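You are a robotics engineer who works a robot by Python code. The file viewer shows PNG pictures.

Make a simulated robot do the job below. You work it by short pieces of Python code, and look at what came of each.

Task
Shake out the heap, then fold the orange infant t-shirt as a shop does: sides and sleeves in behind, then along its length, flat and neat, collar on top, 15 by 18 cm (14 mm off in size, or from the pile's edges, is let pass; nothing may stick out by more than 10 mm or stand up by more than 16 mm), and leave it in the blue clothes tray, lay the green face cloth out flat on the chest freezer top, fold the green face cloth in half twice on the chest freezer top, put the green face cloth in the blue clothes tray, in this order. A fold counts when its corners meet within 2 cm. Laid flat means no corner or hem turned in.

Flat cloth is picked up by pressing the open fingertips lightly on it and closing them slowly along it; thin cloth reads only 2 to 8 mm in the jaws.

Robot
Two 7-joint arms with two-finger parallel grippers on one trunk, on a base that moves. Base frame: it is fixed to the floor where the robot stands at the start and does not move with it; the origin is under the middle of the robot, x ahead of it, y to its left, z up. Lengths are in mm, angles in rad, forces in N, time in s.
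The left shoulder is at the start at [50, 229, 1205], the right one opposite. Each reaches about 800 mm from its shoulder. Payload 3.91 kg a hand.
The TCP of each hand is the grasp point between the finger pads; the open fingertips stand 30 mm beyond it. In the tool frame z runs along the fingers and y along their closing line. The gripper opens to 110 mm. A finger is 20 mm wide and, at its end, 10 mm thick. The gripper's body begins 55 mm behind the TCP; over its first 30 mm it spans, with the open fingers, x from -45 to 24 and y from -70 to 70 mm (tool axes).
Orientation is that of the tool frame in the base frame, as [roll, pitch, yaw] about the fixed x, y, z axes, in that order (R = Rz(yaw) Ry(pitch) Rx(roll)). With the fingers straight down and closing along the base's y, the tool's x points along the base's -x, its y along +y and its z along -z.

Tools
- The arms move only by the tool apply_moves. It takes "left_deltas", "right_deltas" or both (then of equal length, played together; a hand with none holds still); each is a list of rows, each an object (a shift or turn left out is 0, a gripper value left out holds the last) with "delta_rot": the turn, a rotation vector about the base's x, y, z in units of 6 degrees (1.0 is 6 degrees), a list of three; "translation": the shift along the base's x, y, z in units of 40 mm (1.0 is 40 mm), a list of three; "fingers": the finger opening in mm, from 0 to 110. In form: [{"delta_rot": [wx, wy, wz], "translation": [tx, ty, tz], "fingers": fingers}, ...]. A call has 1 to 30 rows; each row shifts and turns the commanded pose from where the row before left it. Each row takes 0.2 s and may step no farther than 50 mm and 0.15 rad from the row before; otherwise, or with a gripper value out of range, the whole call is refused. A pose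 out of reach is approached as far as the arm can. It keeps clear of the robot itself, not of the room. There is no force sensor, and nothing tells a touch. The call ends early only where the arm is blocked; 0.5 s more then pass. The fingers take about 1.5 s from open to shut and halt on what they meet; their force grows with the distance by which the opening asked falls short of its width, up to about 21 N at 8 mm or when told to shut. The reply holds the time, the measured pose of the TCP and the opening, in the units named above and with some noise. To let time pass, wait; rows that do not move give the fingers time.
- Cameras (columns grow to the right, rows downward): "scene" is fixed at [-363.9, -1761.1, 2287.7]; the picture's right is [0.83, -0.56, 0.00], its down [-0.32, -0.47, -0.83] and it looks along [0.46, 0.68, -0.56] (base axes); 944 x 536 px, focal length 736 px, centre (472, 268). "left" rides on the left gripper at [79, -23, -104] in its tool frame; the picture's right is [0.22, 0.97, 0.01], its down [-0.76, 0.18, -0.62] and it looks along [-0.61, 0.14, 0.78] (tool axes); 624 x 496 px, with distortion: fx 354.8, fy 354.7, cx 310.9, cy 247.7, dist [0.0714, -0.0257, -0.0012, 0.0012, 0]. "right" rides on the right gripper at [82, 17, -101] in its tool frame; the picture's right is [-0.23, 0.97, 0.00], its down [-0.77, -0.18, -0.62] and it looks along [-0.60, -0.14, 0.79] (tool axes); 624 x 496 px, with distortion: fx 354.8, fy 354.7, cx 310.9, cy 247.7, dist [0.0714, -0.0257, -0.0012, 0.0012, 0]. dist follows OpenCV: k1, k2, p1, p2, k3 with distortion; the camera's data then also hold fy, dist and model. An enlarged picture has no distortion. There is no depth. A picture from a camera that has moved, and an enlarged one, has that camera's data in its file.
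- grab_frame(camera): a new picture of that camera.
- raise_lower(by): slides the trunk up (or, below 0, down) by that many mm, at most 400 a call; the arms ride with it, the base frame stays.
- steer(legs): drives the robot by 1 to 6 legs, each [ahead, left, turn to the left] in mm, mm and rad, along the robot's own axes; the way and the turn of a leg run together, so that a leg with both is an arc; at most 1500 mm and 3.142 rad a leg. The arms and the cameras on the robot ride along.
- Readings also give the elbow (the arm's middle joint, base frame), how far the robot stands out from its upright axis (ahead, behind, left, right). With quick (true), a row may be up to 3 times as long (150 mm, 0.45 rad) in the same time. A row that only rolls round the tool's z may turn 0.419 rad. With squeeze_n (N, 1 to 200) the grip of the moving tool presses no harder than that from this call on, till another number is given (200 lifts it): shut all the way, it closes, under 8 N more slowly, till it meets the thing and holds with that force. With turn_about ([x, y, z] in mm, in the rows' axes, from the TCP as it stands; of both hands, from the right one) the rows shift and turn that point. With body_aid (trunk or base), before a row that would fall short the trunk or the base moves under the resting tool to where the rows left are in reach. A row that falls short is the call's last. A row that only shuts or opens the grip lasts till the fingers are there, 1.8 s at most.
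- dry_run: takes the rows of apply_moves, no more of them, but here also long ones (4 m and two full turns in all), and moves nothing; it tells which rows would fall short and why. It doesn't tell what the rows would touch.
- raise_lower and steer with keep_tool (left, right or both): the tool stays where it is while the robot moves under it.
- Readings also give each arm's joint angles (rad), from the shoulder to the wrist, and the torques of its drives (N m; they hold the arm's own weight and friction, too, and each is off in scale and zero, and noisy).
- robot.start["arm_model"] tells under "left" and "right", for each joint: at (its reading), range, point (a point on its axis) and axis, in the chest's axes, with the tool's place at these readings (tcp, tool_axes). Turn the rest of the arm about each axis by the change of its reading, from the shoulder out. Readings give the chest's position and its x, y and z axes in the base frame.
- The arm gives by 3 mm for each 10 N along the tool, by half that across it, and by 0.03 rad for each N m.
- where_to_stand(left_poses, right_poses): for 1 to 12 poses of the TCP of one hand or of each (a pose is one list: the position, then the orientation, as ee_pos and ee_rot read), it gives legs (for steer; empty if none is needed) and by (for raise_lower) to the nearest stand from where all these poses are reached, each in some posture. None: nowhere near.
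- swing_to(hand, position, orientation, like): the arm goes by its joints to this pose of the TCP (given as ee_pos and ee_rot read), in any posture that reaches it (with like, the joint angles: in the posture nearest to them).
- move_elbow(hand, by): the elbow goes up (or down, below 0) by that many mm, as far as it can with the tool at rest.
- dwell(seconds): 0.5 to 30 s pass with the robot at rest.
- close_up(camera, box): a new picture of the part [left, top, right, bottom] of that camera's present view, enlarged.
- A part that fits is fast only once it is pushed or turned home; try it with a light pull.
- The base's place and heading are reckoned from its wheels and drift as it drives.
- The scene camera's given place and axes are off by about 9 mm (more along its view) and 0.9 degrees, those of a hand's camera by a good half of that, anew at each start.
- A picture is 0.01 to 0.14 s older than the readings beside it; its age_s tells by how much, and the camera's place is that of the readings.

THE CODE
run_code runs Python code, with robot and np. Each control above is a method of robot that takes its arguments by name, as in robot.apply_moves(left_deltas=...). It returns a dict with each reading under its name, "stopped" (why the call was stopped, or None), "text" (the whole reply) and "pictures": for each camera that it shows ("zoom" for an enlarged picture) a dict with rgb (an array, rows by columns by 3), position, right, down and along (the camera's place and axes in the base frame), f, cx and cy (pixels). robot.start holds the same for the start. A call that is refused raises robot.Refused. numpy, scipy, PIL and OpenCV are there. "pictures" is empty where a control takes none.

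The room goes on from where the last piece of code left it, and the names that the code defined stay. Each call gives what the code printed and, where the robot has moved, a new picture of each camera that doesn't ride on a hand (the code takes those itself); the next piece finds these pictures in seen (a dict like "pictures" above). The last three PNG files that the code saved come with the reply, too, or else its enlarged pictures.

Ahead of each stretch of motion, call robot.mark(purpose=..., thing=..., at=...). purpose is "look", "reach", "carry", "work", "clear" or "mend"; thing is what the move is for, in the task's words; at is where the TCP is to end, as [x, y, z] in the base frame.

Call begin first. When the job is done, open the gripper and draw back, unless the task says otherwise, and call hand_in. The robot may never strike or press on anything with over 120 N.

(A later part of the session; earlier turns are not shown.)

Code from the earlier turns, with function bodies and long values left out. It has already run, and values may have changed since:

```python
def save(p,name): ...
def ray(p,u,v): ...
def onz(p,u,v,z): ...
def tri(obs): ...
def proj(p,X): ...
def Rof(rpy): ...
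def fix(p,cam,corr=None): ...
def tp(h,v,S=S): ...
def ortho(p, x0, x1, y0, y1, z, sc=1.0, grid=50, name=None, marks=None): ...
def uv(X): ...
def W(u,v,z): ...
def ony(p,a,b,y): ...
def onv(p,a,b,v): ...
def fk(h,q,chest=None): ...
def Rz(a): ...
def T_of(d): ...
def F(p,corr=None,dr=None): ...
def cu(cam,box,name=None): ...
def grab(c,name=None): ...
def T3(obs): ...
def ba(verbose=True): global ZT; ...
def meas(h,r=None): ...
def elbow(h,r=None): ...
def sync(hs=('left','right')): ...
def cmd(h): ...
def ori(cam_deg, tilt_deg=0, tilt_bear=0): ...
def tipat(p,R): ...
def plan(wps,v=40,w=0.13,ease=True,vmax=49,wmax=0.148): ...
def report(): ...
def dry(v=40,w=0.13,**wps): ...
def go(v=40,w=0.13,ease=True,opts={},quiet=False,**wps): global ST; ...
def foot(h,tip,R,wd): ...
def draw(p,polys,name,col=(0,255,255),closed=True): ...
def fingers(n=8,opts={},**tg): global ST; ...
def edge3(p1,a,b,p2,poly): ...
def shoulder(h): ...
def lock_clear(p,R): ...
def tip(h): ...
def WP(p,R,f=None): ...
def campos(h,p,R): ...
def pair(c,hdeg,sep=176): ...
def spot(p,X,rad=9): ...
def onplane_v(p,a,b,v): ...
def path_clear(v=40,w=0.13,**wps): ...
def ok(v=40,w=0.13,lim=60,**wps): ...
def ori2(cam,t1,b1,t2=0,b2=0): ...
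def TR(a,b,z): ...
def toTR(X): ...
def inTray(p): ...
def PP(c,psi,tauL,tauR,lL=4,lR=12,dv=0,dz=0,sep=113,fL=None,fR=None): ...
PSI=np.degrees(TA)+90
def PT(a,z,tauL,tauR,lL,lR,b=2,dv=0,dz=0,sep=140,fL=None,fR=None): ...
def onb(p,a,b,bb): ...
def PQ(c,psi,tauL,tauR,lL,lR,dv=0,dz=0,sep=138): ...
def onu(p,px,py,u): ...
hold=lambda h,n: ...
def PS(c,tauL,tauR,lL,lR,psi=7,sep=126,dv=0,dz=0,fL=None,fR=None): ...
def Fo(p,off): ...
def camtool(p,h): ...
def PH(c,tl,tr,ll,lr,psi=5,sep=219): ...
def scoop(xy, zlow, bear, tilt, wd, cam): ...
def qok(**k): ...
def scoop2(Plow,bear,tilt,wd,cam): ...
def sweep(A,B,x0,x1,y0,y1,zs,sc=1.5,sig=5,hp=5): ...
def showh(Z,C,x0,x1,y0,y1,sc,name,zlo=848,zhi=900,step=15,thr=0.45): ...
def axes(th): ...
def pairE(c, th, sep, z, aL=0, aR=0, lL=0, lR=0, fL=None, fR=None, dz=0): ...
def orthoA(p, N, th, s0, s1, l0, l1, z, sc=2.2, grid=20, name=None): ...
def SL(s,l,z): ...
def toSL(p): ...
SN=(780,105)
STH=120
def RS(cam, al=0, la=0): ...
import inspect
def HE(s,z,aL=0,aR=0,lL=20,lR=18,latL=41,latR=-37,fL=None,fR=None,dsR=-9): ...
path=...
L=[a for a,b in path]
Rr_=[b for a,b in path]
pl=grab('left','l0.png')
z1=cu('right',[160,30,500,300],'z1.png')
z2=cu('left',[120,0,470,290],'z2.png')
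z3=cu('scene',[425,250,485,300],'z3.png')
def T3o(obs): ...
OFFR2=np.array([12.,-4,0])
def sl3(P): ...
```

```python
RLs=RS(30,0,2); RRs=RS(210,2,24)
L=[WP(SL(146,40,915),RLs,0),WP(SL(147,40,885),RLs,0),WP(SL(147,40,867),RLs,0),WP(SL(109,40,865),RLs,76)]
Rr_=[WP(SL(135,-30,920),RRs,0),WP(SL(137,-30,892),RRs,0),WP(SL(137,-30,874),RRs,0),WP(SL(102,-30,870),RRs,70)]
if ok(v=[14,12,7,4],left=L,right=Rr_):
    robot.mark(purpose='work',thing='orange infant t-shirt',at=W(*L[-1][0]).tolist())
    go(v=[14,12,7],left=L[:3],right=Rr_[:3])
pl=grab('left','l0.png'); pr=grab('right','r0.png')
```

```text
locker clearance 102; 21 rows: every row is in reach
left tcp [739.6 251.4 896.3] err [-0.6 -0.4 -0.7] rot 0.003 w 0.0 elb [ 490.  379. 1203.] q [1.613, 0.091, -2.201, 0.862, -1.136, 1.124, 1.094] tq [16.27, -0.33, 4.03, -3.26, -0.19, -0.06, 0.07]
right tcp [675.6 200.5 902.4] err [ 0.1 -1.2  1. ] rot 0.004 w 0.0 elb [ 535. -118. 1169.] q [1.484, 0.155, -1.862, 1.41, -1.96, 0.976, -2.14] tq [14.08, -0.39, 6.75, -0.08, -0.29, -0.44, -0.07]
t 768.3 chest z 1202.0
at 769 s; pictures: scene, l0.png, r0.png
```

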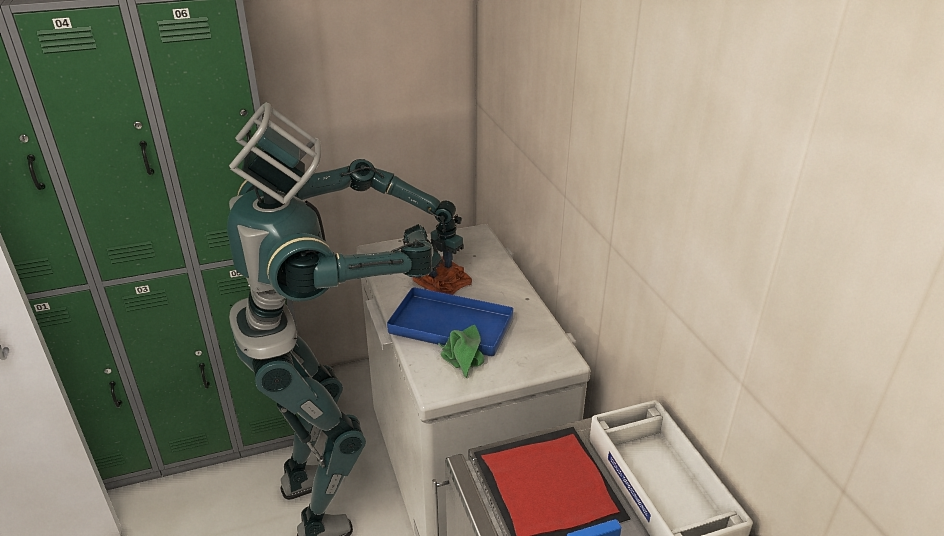

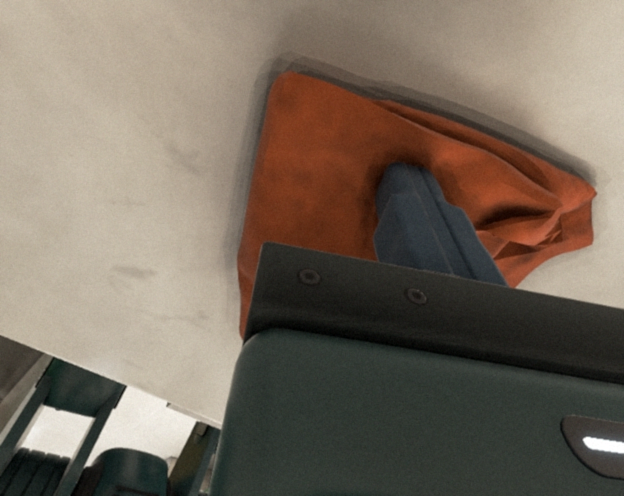

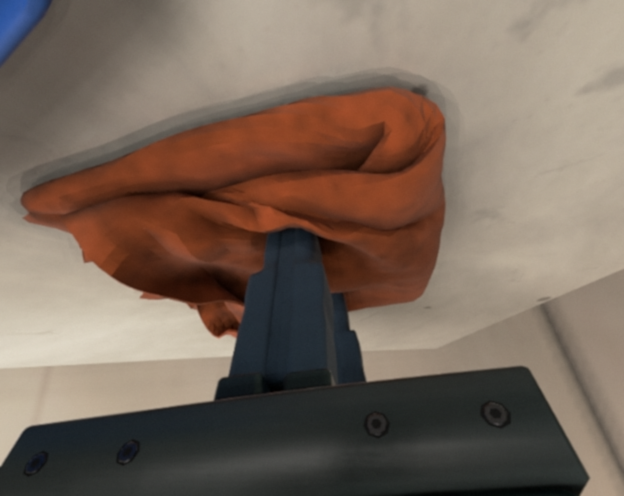

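```python
go(v=4,left=L[3:],right=Rr_[3:])
pl=grab('left','l0.png'); pr=grab('right','r0.png'); z3=cu('scene',[405,245,485,300],'z3.png')
```

```text
left tcp [758.7 218.2 894. ] err [-0.5 -0.7 -1. ] rot 0.005 w 75.9 elb [ 492.  329. 1177.] q [1.527, -0.068, -2.166, 0.576, -1.108, 1.208, 1.007] tq [17.6, -0.24, 3.08, -2.74, -0.14, -0.1, 0.16]
right tcp [692.8 169.9 897.6] err [-0.1 -1.5  0.2] rot 0.004 w 70.2 elb [ 534. -142. 1169.] q [1.48, 0.232, -1.869, 1.419, -1.948, 0.941, -2.206] tq [14.09, 0.3, 6.6, -0.02, -0.29, -0.43, -0.13]
t 771.0 chest z 1202.0
at 771 s; pictures: scene, l0.png, r0.png, z3.png
```

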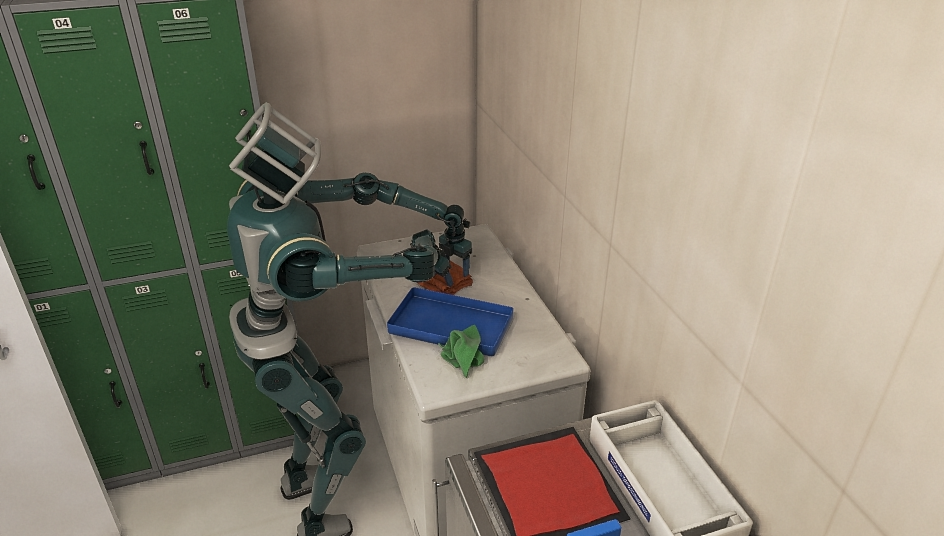

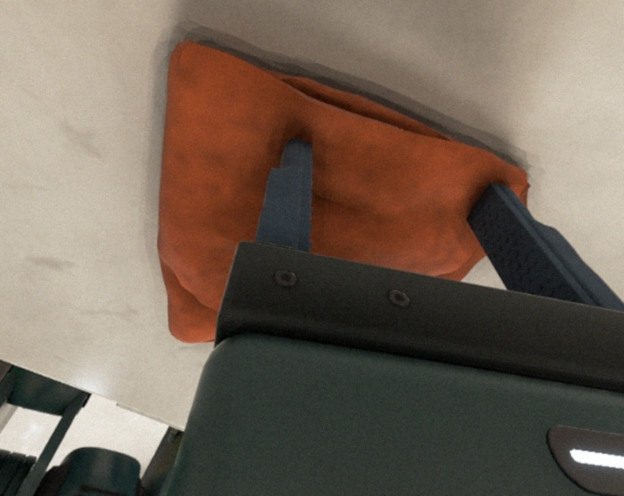

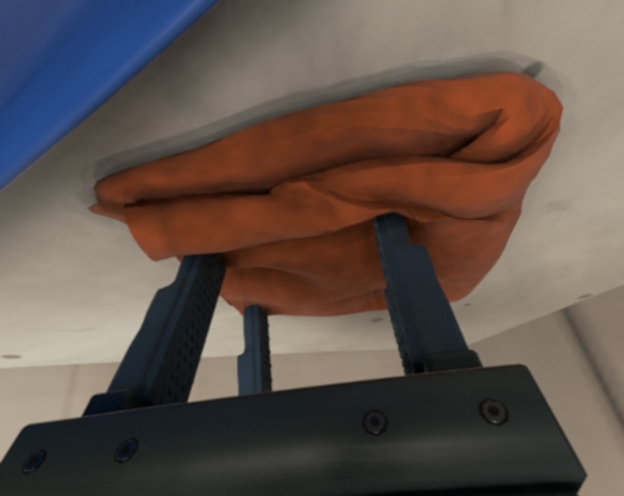

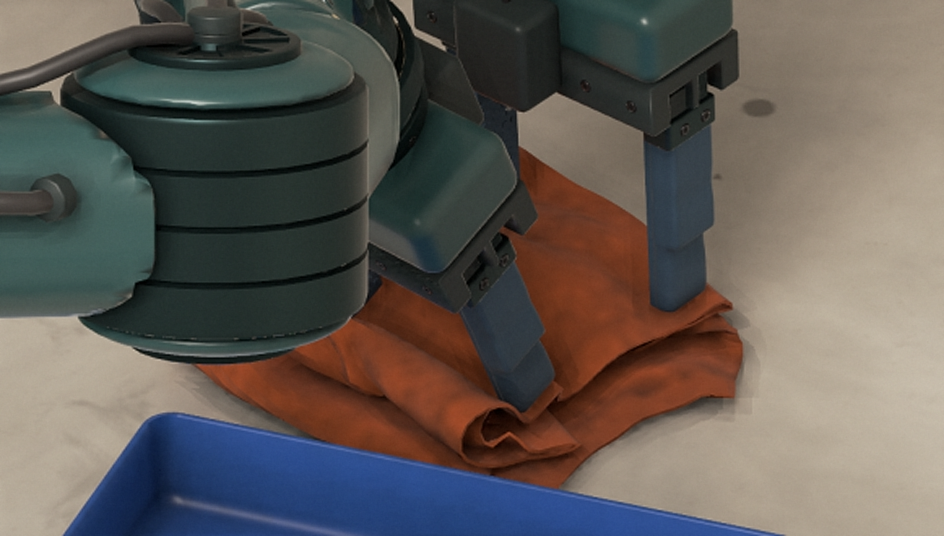

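```python
orthoA(F(pl),SN,STH,0,280,-120,120,860,2.6,name='o1.png')
orthoA(F(z3),SN,STH,0,240,-120,120,856,3,name='o2.png')
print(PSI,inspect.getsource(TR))
```

```text
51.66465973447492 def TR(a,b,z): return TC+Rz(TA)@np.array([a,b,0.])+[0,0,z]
at 771 s; pictures: o1.png, o2.png
```

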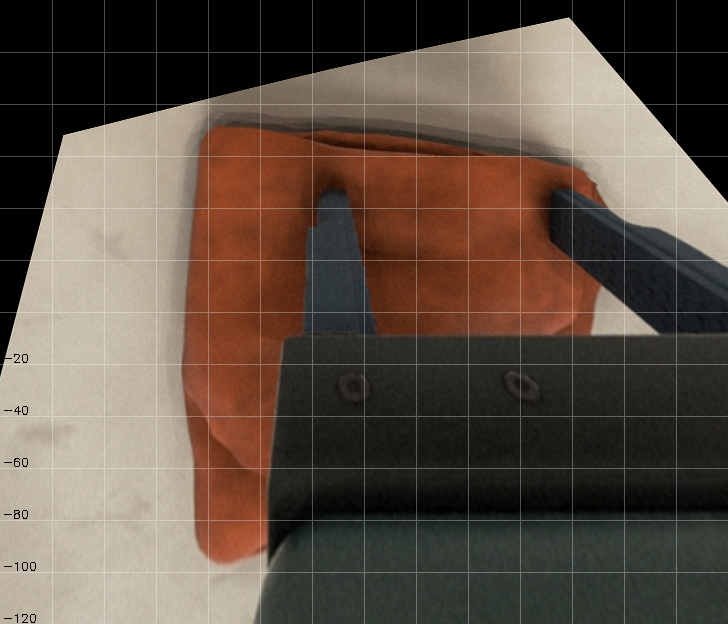

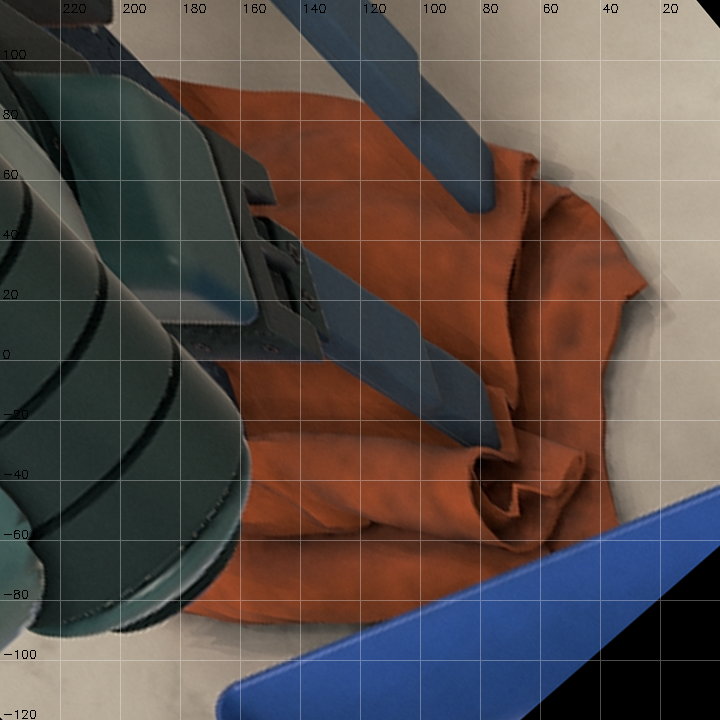

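```python
L=[WP(SL(119,40,864),RLs,76),WP(SL(121,40,856),RLs,76)]
Rr_=[WP(SL(112,-30,869),RRs,70),WP(SL(114,-30,862),RRs,70)]
robot.mark(purpose='work',thing='orange infant t-shirt',at=W(*L[-1][0]).tolist())
go(v=[3,3],left=L,right=Rr_)
pl=grab('left','l0.png'); pr=grab('right','r0.png'); z3=cu('scene',[405,245,485,300],'z3.png')
orthoA(F(pl),SN,STH,0,280,-120,120,860,2.6,name='o1.png')
```

```text
left tcp [752.9 228.5 886.7] err [-0.4 -0.7  0.7] rot 0.004 w 75.7 elb [ 492.  344. 1180.] q [1.534, -0.023, -2.175, 0.653, -1.122, 1.175, 1.031] tq [15.17, 0.01, 2.54, -2.74, -0.14, 0.09, 0.08]
right tcp [686.8 180.3 891.6] err [-0.2 -1.5  2.2] rot 0.006 w 70.0 elb [ 534. -133. 1164.] q [1.466, 0.201, -1.874, 1.405, -1.967, 0.941, -2.178] tq [12.39, -0.76, 5.69, 0.05, -0.05, -0.52, -0.08]
t 773.1 chest z 1202.1
at 773 s; pictures: scene, r0.png, z3.png, o1.png
```

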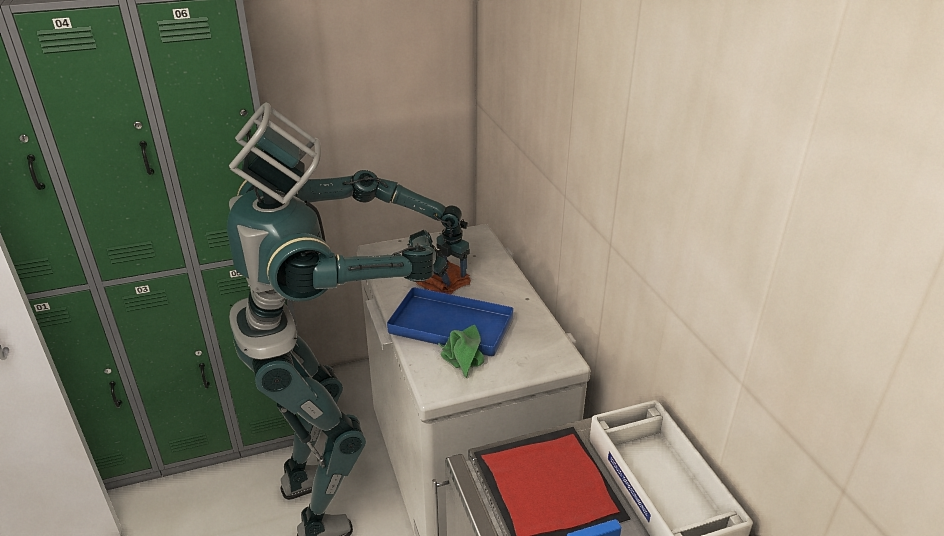

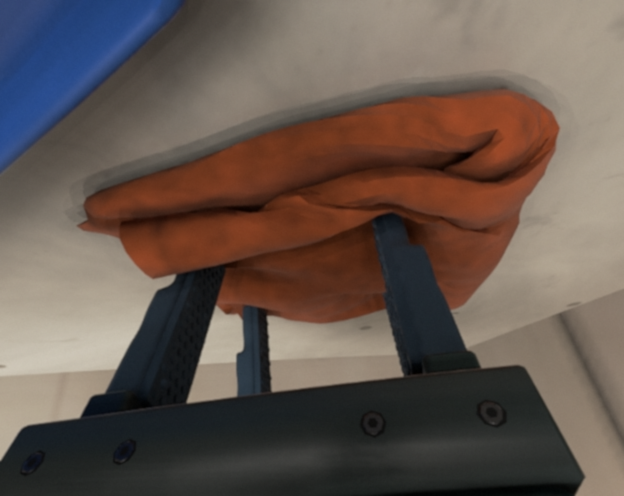

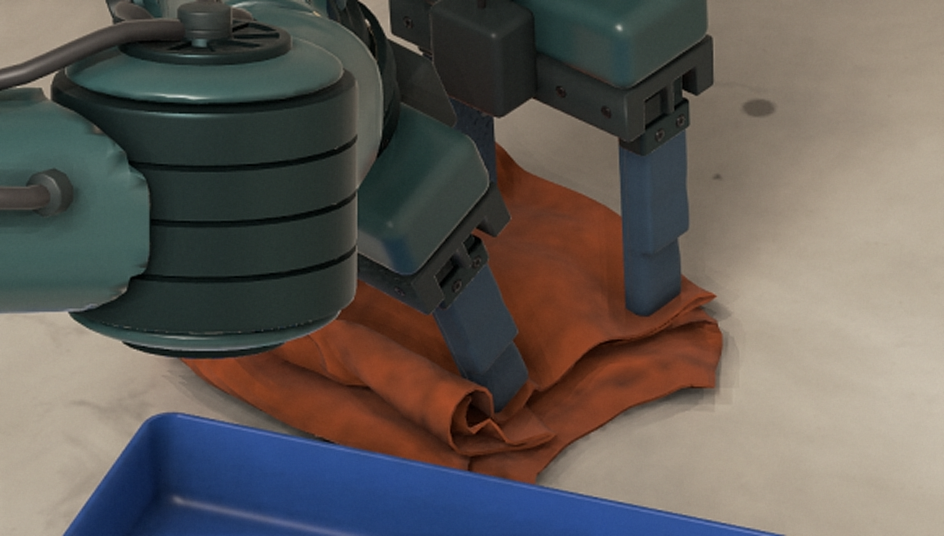

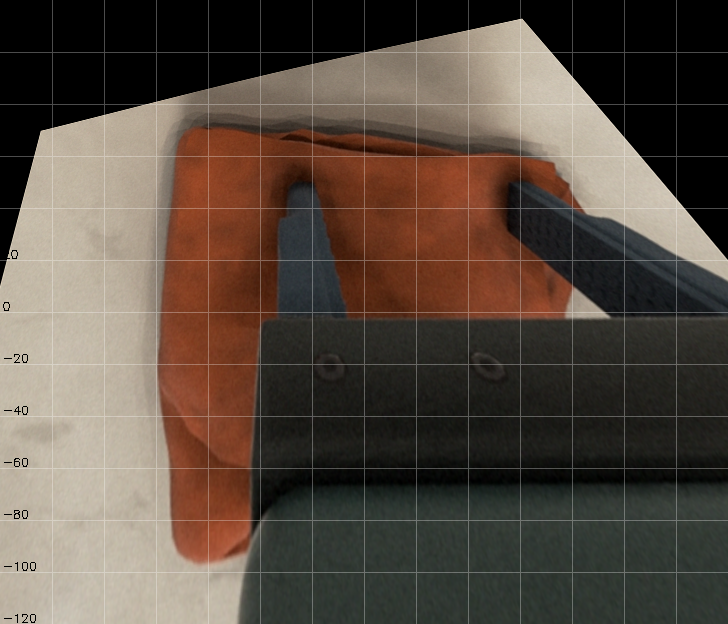

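```python
RLs2=RS(30,0,-2)
L=[WP(SL(201,40,858),RLs2,76)]
Rr_=[WP(SL(194,-30,864),RRs,70)]
if ok(v=10,left=L,right=Rr_):
    robot.mark(purpose='work',thing='orange infant t-shirt',at=W(*L[-1][0]).tolist())
    go(v=10,left=L,right=Rr_)
L=[WP(SL(200,41,880),RLs2,76),WP(SL(165,48,925),RS(30,0,-4),56)]
Rr_=[WP(SL(193,-32,886),RRs,70),WP(SL(158,-62,925),RS(210,0,14),56)]
if ok(v=[12,20],left=L,right=Rr_):
    robot.mark(purpose='reach',thing='orange infant t-shirt',at=W(*L[-1][0]).tolist())
    go(v=[12,20],left=L,right=Rr_)
pl=grab('left','l0.png'); pr=grab('right','r0.png'); z3=cu('scene',[395,235,475,295],'z3.png')
```

```text
locker clearance 94; 10 rows: every row is in reach
left tcp [715.  298.5 887.5] err [-0.1 -1.1 -0.5] rot 0.006 w 75.9 elb [ 480.  426. 1206.] q [1.623, 0.246, -2.19, 1.002, -1.138, 1.121, 1.056] tq [15.64, 0.74, 3.83, -1.95, -0.13, -0.02, 0.07]
right tcp [646.8 249.5 892.3] err [-0.2 -1.5  0.9] rot 0.006 w 70.0 elb [ 531.  -74. 1159.] q [1.45, 0.014, -1.866, 1.349, -2.004, 1.007, -2.044] tq [12.82, -0.84, 6.11, 0.29, -0.12, -0.41, -0.08]
t 775.5 chest z 1202.0
locker clearance 93; 6 rows: every row is in reach
left tcp [740.6 271.7 953.6] err [-0.2 -1.2 -1.3] rot 0.005 w 55.7 elb [ 487.  394. 1224.] q [1.674, 0.145, -2.115, 0.817, -1.063, 1.309, 0.988] tq [17.18, 0.66, 4.23, -2.6, -0.07, 0.01, 0.1]
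right tcp [641.1 205.8 954.6] err [ 0.  -1.4  0.5] rot 0.005 w 55.9 elb [ 536. -105. 1200.] q [1.576, 0.113, -1.78, 1.442, -1.745, 1.216, -2.19] tq [13.6, -0.08, 6.82, -0.41, -0.16, -0.3, -0.1]
t 777.7 chest z 1202.0
at 778 s; pictures: scene, l0.png, r0.png, z3.png
```

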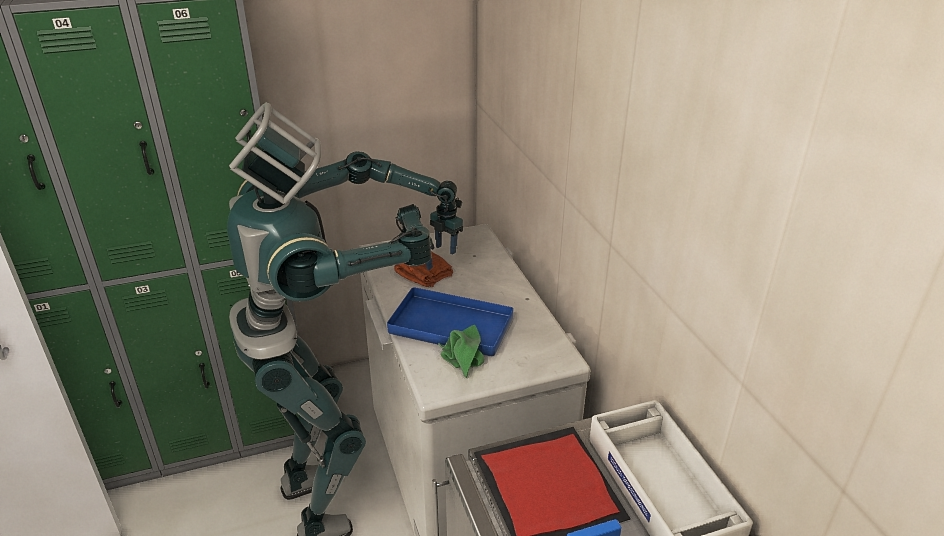

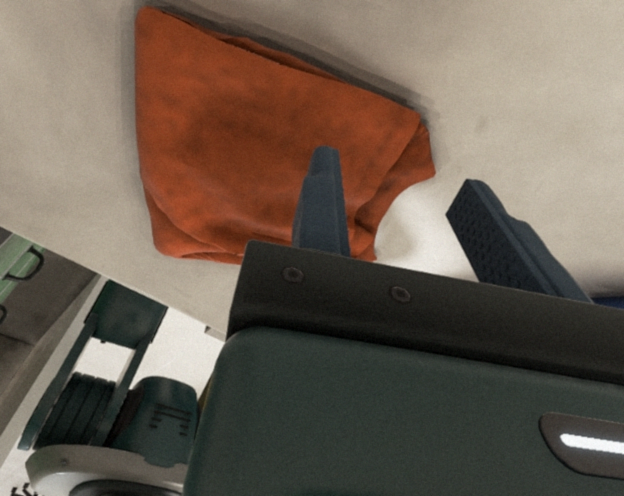

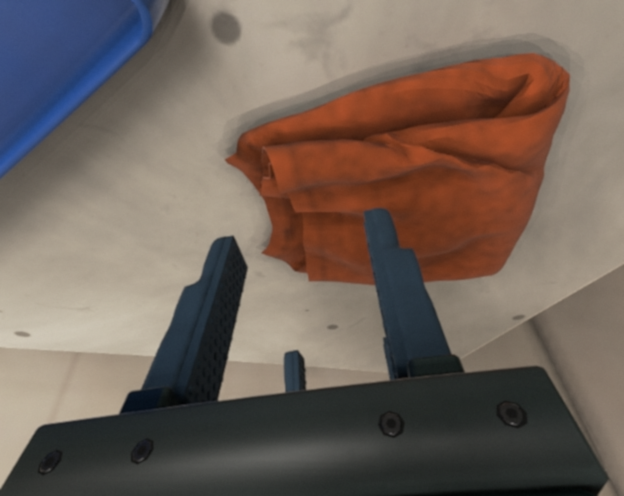

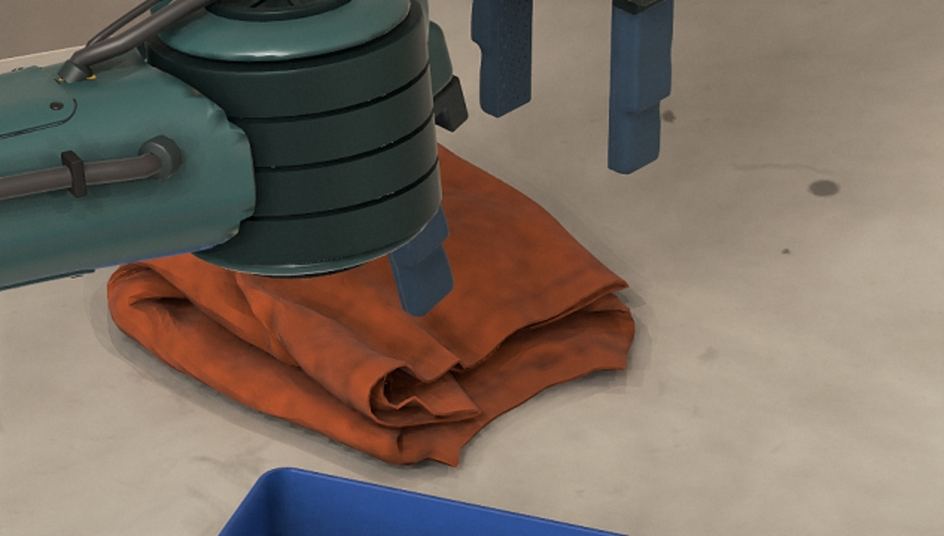

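```python
orthoA(F(pl),SN,STH,90,330,-120,100,858,3,name='o1.png')
orthoA(F(pr),SN,STH,90,330,-120,100,858,3,name='o2.png')
z1=cu('right',[200,20,600,338],'z1.png')
```

```text
at 778 s; pictures: o1.png, o2.png, z1.png
```

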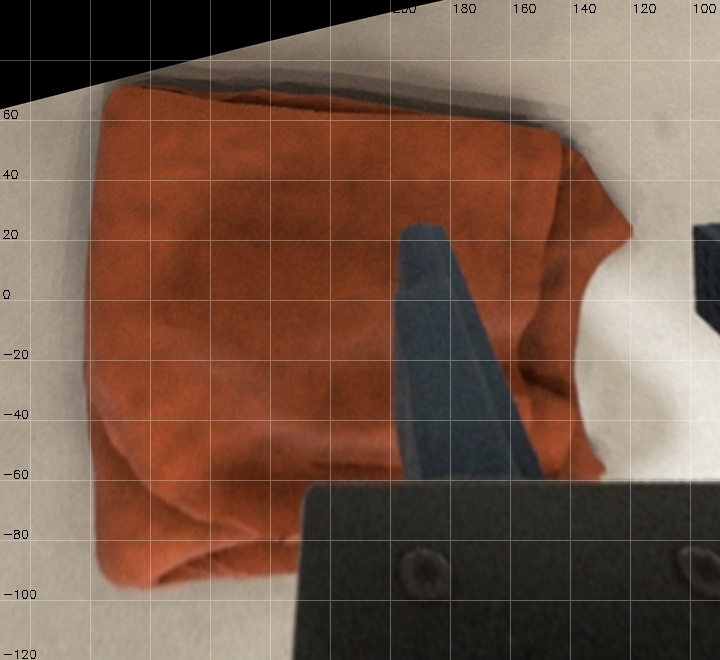

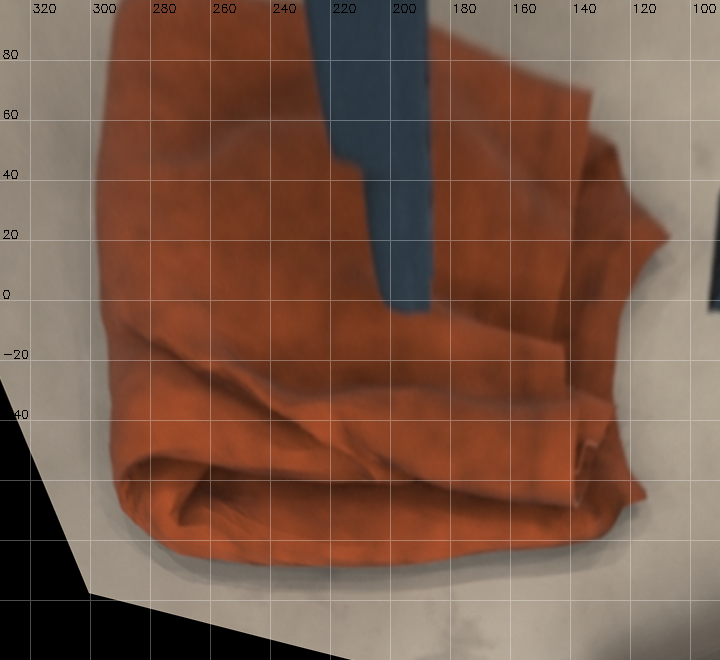

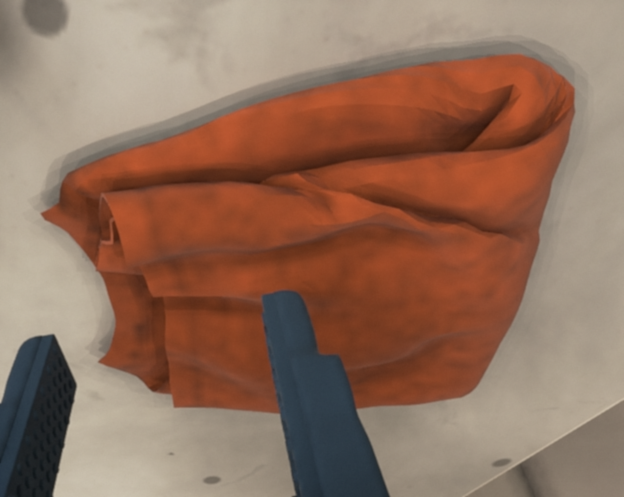

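```python
RLp=RS(30,5,0); RRp=RS(210,5,14)
gL=[WP(SL(147,42,885),RLp,50),WP(SL(146,42,853),RLp,50)]
gR=[WP(SL(137,-58,889),RRp,56),WP(SL(136,-58,857.5),RRp,56)]
def PE(c,th,z,a,lL,lR,sep=106,fL=None,fR=None,off=(9,-7,2)):
    l,r_=pairE(c,th,sep,z,a,a,lL,lR,fL,fR); return l,(r_[0]+np.array(off,float),r_[1],r_[2])
TT=PSI+90
def PET(a,z,al,lL=6,lR=12,b=5,**k): return PE(TR(a,b,0),TT,z,al,lL,lR,**k)
carry=[PE(SL(150,-10.5,0),120,880,2,0,14),PE(SL(185,-10.5,0),120,950,-2,2,12),PE(SL(200,-10.5,0),121,1030,-6,4,12),PE((690,150),130,1062,-14,5,12),PET(-5,1056,-22),PET(10,1025,-24),PET(10,996,-24)]
lay=[PET(-30,975,-30),PET(-70,945,-36),PET(-100,905,-42),PET(-113,872,-45)]
print(qok(left=gL,right=gR))
print(qok(v=49,w=.148,left=gL+[a for a,b in carry],right=gR+[b for a,b in carry]))
print(qok(v=49,w=.148,left=[a for a,b in carry[2:]+lay],right=[b for a,b in carry[2:]+lay]))
```

```text
(True, 'locker clearance 108; 2 rows: every row is in reach ')
(True, 'locker clearance 86; 18 rows: every row is in reach ')
(True, 'locker clearance 85; 19 rows: every row is in reach ')
at 778 s; pictures: scene
```

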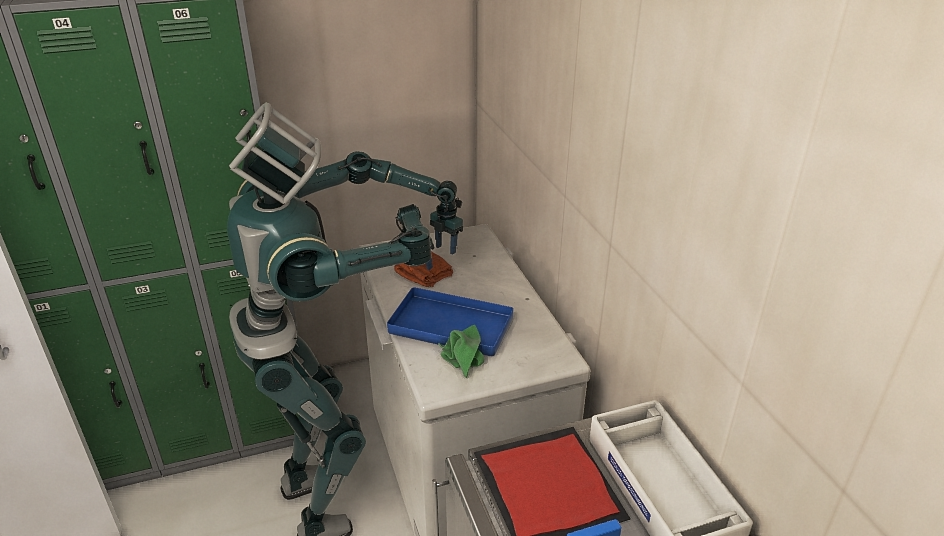

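```python
robot.mark(purpose='reach',thing='orange infant t-shirt',at=W(*gL[-1][0]).tolist())
go(v=[16,8],left=[gL[0],WP(SL(146,42,857),RLp,50)],right=[gR[0],WP(SL(136,-58,862),RRp,56)])
pl=grab('left','l0.png'); pr=grab('right','r0.png'); z3=cu('scene',[395,235,475,295],'z3.png')
```

```text
left tcp [744.5 249.1 885.1] err [-0.2 -1.1 -1.8] rot 0.001 w 49.7 elb [ 491.  343. 1175.] q [1.52, -0.023, -2.175, 0.609, -1.136, 1.272, 0.998] tq [16.84, -0.33, 2.86, -2.57, -0.16, 0.04, 0.12]
right tcp [657.1 186.9 891.5] err [ 0.3 -1.   0.5] rot 0.005 w 55.9 elb [ 534. -123. 1159.] q [1.443, 0.173, -1.806, 1.367, -1.773, 1.068, -2.3] tq [14.25, -0.39, 6.66, 0.45, -0.09, -0.32, -0.09]
t 779.6 chest z 1202.0
at 780 s; pictures: scene, l0.png, r0.png, z3.png
```

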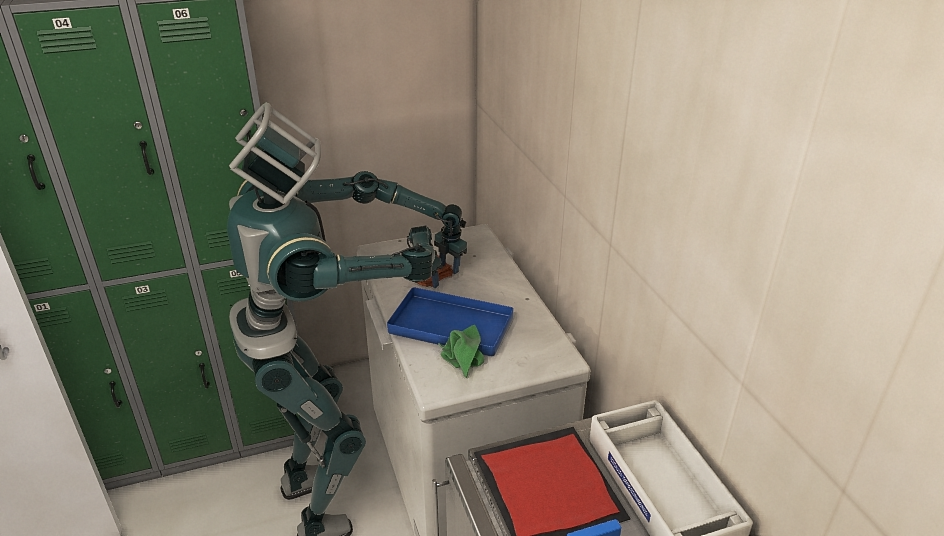

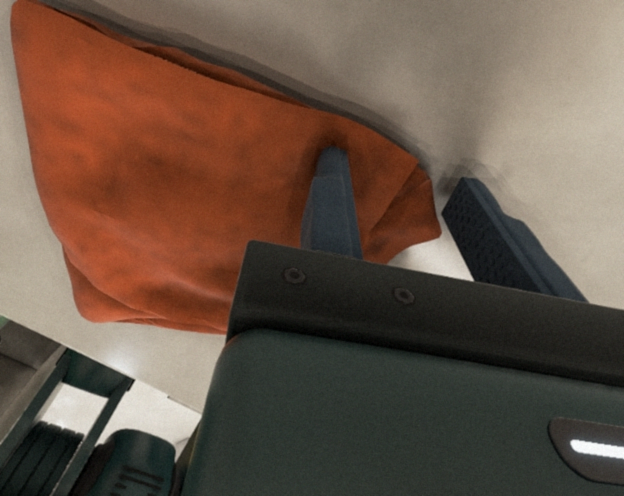

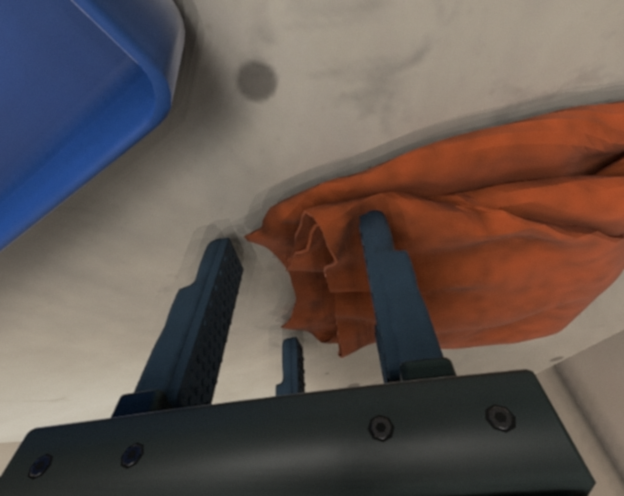

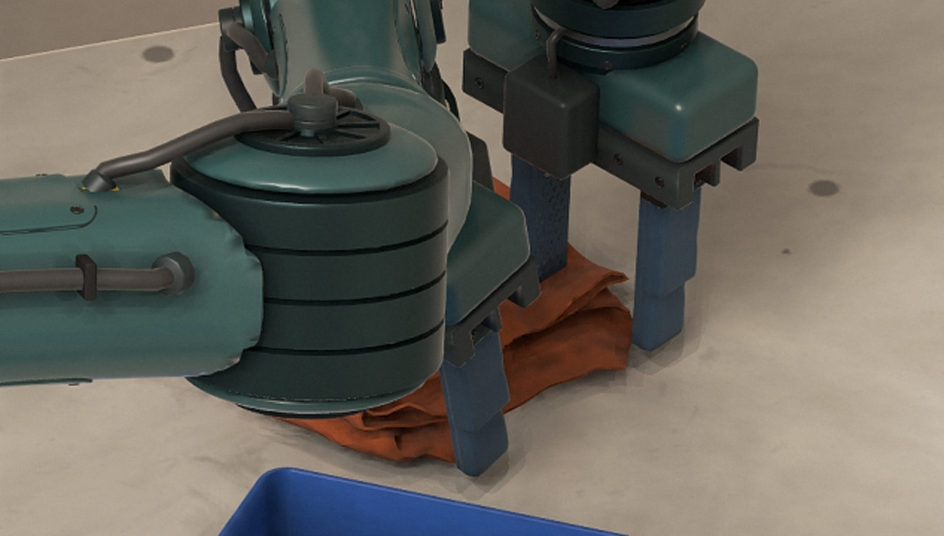

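```python
go(v=[3,0.9],left=[WP(SL(146,42,853),RLp,50),WP(SL(154,42,852),RLp,0)],right=[WP(SL(136,-58,857),RRp,56),WP(SL(144,-58,855),RRp,0)],ease=False)
robot.mark(purpose='carry',thing='orange infant t-shirt',at=W(*lay[-1][1][0]).tolist())
c0=PE(SL(160,-10.5,0),120,890,3,0,14,off=(10,-7,3))
go(v=10,left=[c0[0]],right=[c0[1]])
pl=grab('left','l0.png'); pr=grab('right','r0.png'); z3=cu('scene',[395,235,475,295],'z3.png')
```

```text
left tcp [740.3 255.1 882.4] err [-0.4 -2.   0.5] rot 0.004 w 7.5 elb [ 492.  352. 1177.] q [1.527, 0.005, -2.178, 0.656, -1.141, 1.255, 1.011] tq [15.46, 0.87, 2.26, -2.3, -0.24, 0.07, 0.18]
right tcp [653.4 193.2 888.2] err [ 0.6 -1.6  4.2] rot 0.005 w 7.7 elb [ 533. -117. 1156.] q [1.436, 0.154, -1.81, 1.36, -1.787, 1.061, -2.283] tq [11.17, -1.0, 4.15, 0.74, 0.15, -0.03, -0.07]
t 783.8 chest z 1202.0
left tcp [738.2 262.6 919.5] err [ 0.6 -0.9 -0.5] rot 0.005 w 7.3 elb [ 490.  380. 1210.] q [1.632, 0.096, -2.159, 0.826, -1.14, 1.248, 1.063] tq [16.73, -0.38, 4.04, -3.24, -0.08, 0.11, 0.11]
right tcp [649.3 198.5 922.3] err [-0.2 -1.4  0.2] rot 0.003 w 7.0 elb [ 535. -115. 1177.] q [1.503, 0.145, -1.789, 1.403, -1.761, 1.14, -2.244] tq [13.83, 0.11, 6.91, -0.28, -0.07, -0.39, -0.15]
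t 785.4 chest z 1202.1
at 785 s; pictures: scene, l0.png, r0.png, z3.png
```

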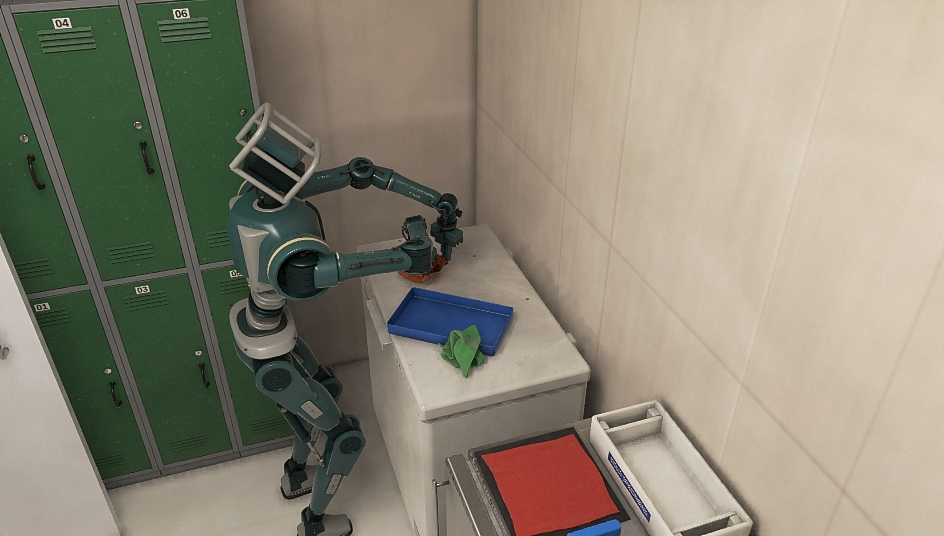

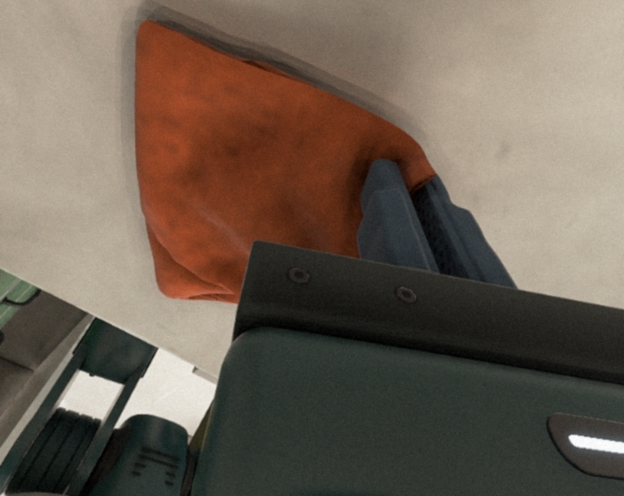

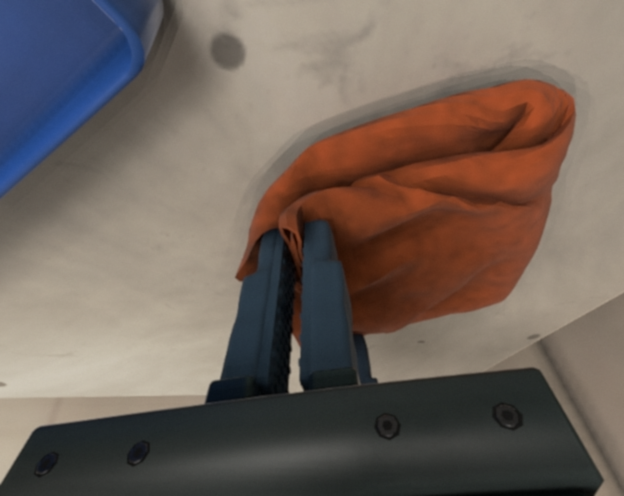

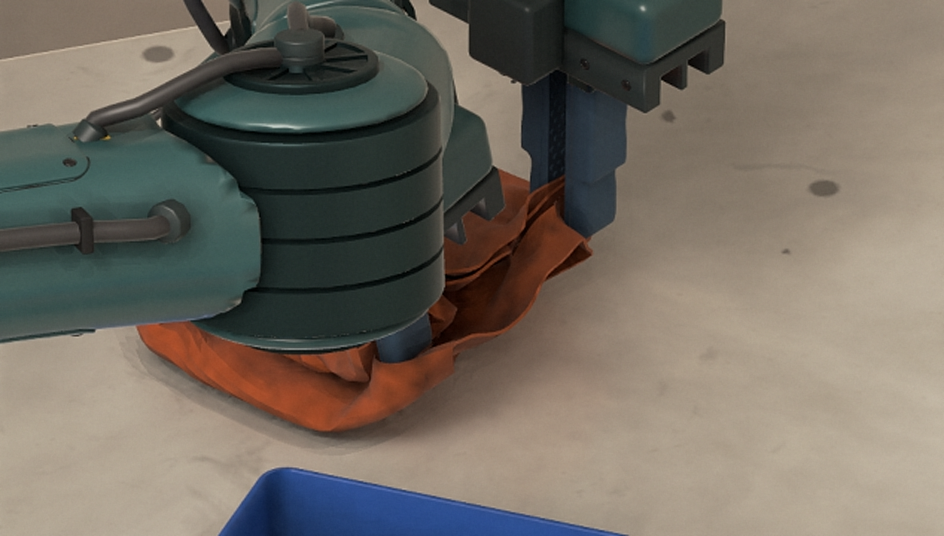

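```python
z1=cu('right',[190,120,410,295],'z1.png'); z2=cu('left',[330,100,500,235],'z2.png'); z3=cu('scene',[412,250,457,288],'z3.png')
```

```text
at 785 s; pictures: z1.png, z2.png, z3.png
```

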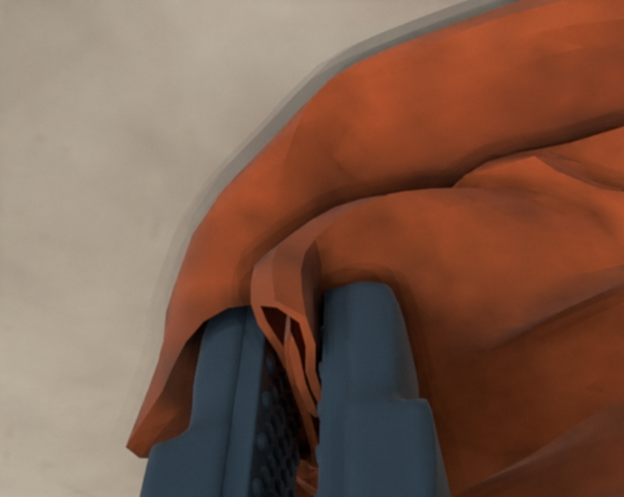

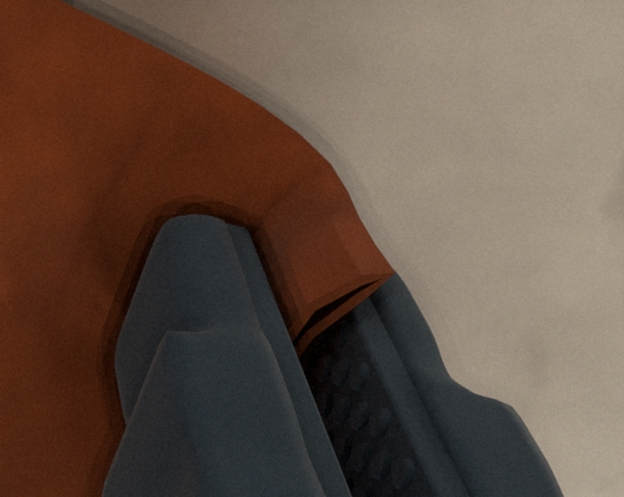

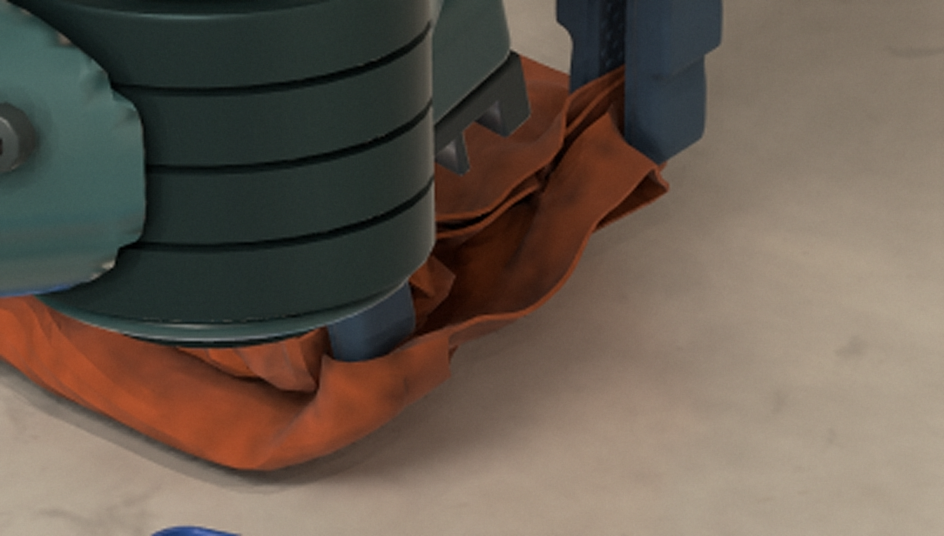

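```python
carry=[PE(SL(188,-10.5,0),120,950,-1,1,13,sep=107),PE(SL(205,-10.5,0),121,1025,-6,4,12,sep=108),PE((675,205),126,1058,-11,5,12,sep=108)]
L=[a for a,b in carry]; Rr_=[b for a,b in carry]
if ok(v=18,left=L,right=Rr_): go(v=18,left=L,right=Rr_)
pl=grab('left','l0.png'); pr=grab('right','r0.png'); z3=cu('scene',[390,200,490,300],'z3.png')
```

```text
locker clearance 85; 14 rows: every row is in reach
left tcp [ 717.1  241.8 1086.6] err [-0.4 -1.1 -0.7] rot 0.005 w 7.0 elb [ 458.  442. 1303.] q [1.937, 0.311, -2.009, 1.147, -0.977, 1.286, 1.234] tq [15.8, 0.27, 5.7, -2.65, 0.01, -0.23, 0.08]
right tcp [ 631.8  166.4 1089.1] err [-0.2 -0.8  0.3] rot 0.004 w 7.0 elb [ 526. -123. 1284.] q [1.841, 0.171, -1.684, 1.557, -1.59, 1.517, -2.295] tq [13.13, 1.28, 6.64, -1.74, -0.27, -0.1, -0.13]
t 788.6 chest z 1203.6
at 789 s; pictures: scene, l0.png, r0.png, z3.png
```

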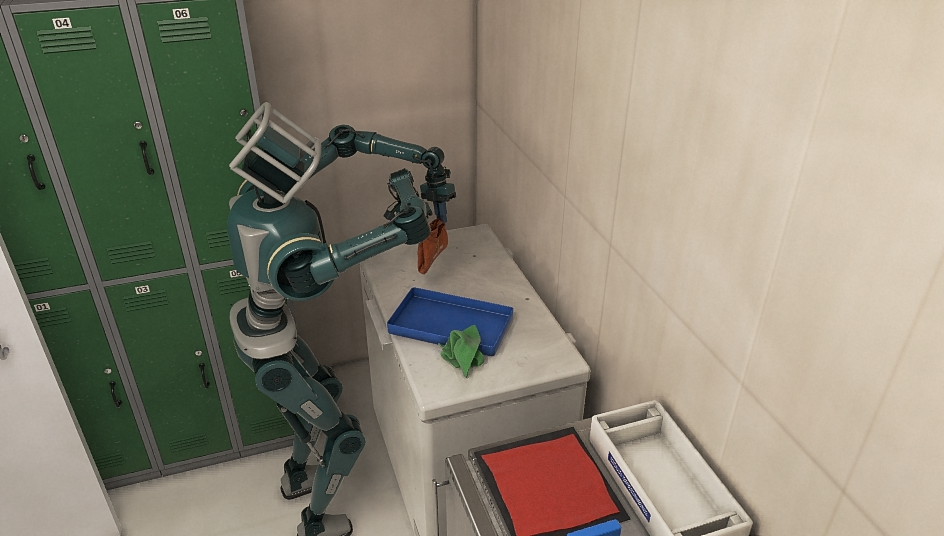

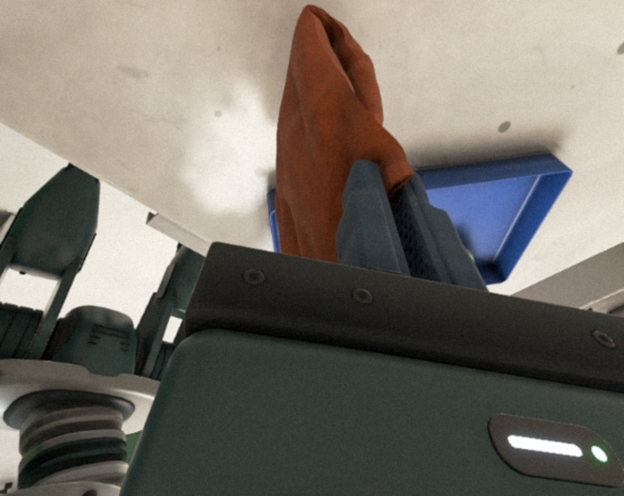

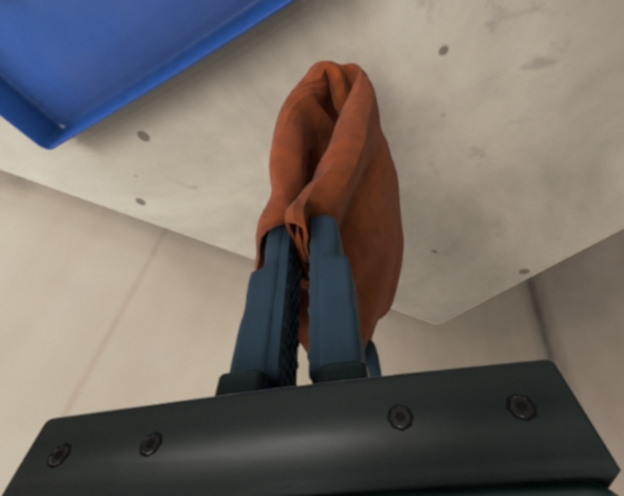

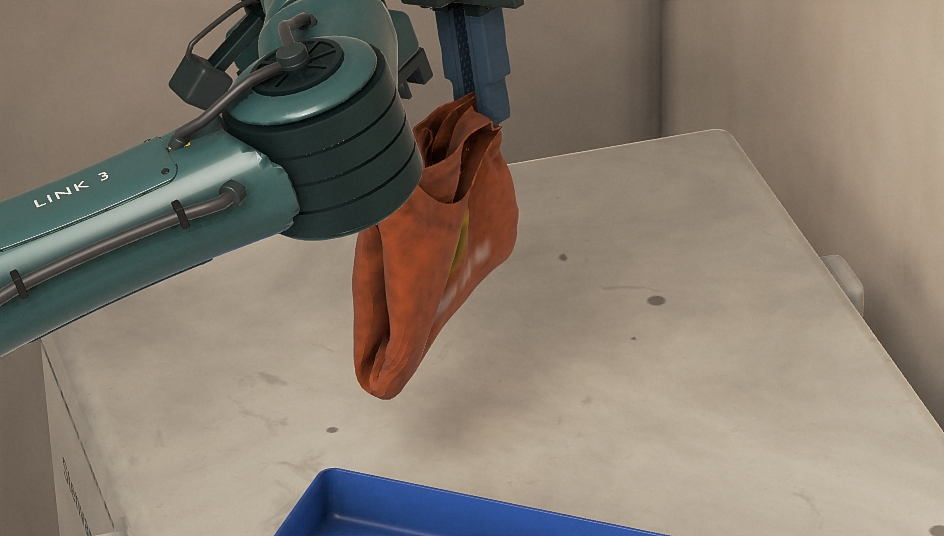

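```python
Pn,e=T3o([('s',z3,385,398),('r',pr,332,62)]); print(Pn,e)
Pf,e=T3o([('s',z3,516,247),('l',pl,310,6)]); print(Pf,e)
ax,lat=axes(126); c=np.array([675,205,1058.])
for P in (Pn,Pf): print(((P-c)@ax).round(),((P-c)@lat).round(),(P-c)[2].round())
```

```text
[625.5 160.8 921.5] [4.9, 4.9]
[741.8 273.3 943.8] [7.8, 7.8]
-7.0 -66.0 -136.0
16.0 94.0 -114.0
at 789 s; pictures: none, as the robot has not moved
```

```python
carry=[PE((680,110),134,1058,-16,5,12,sep=108),PET(-2,1046,-22,sep=108,b=2),PET(8,1005,-24,sep=108,b=1)]
L=[a for a,b in carry]; Rr_=[b for a,b in carry]
if ok(v=[22,22,12],left=L,right=Rr_): go(v=[22,22,12],left=L,right=Rr_)
pl=grab('left','l0.png'); pr=grab('right','r0.png'); z3=cu('scene',[380,240,540,390],'z3.png')
```

```text
locker clearance 93; 16 rows: every row is in reach
left tcp [ 694.1   11.  1030.9] err [-0.3 -1.3 -1.3] rot 0.006 w 7.0 elb [ 478.  307. 1293.] q [1.901, -0.136, -2.084, 1.152, -1.072, 0.813, 1.936] tq [14.71, 2.05, 5.25, -3.48, -0.13, -0.48, 0.18]
right tcp [ 630.5  -87.8 1033.6] err [-0.3 -1.2 -0.2] rot 0.003 w 7.0 elb [ 434. -346. 1246.] q [1.827, 0.974, -1.868, 2.155, -1.972, 1.391, -2.71] tq [10.3, -1.24, 6.6, -0.32, -0.42, -0.15, -0.1]
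t 793.0 chest z 1203.3
at 794 s; pictures: scene, l0.png, r0.png, z3.png
```

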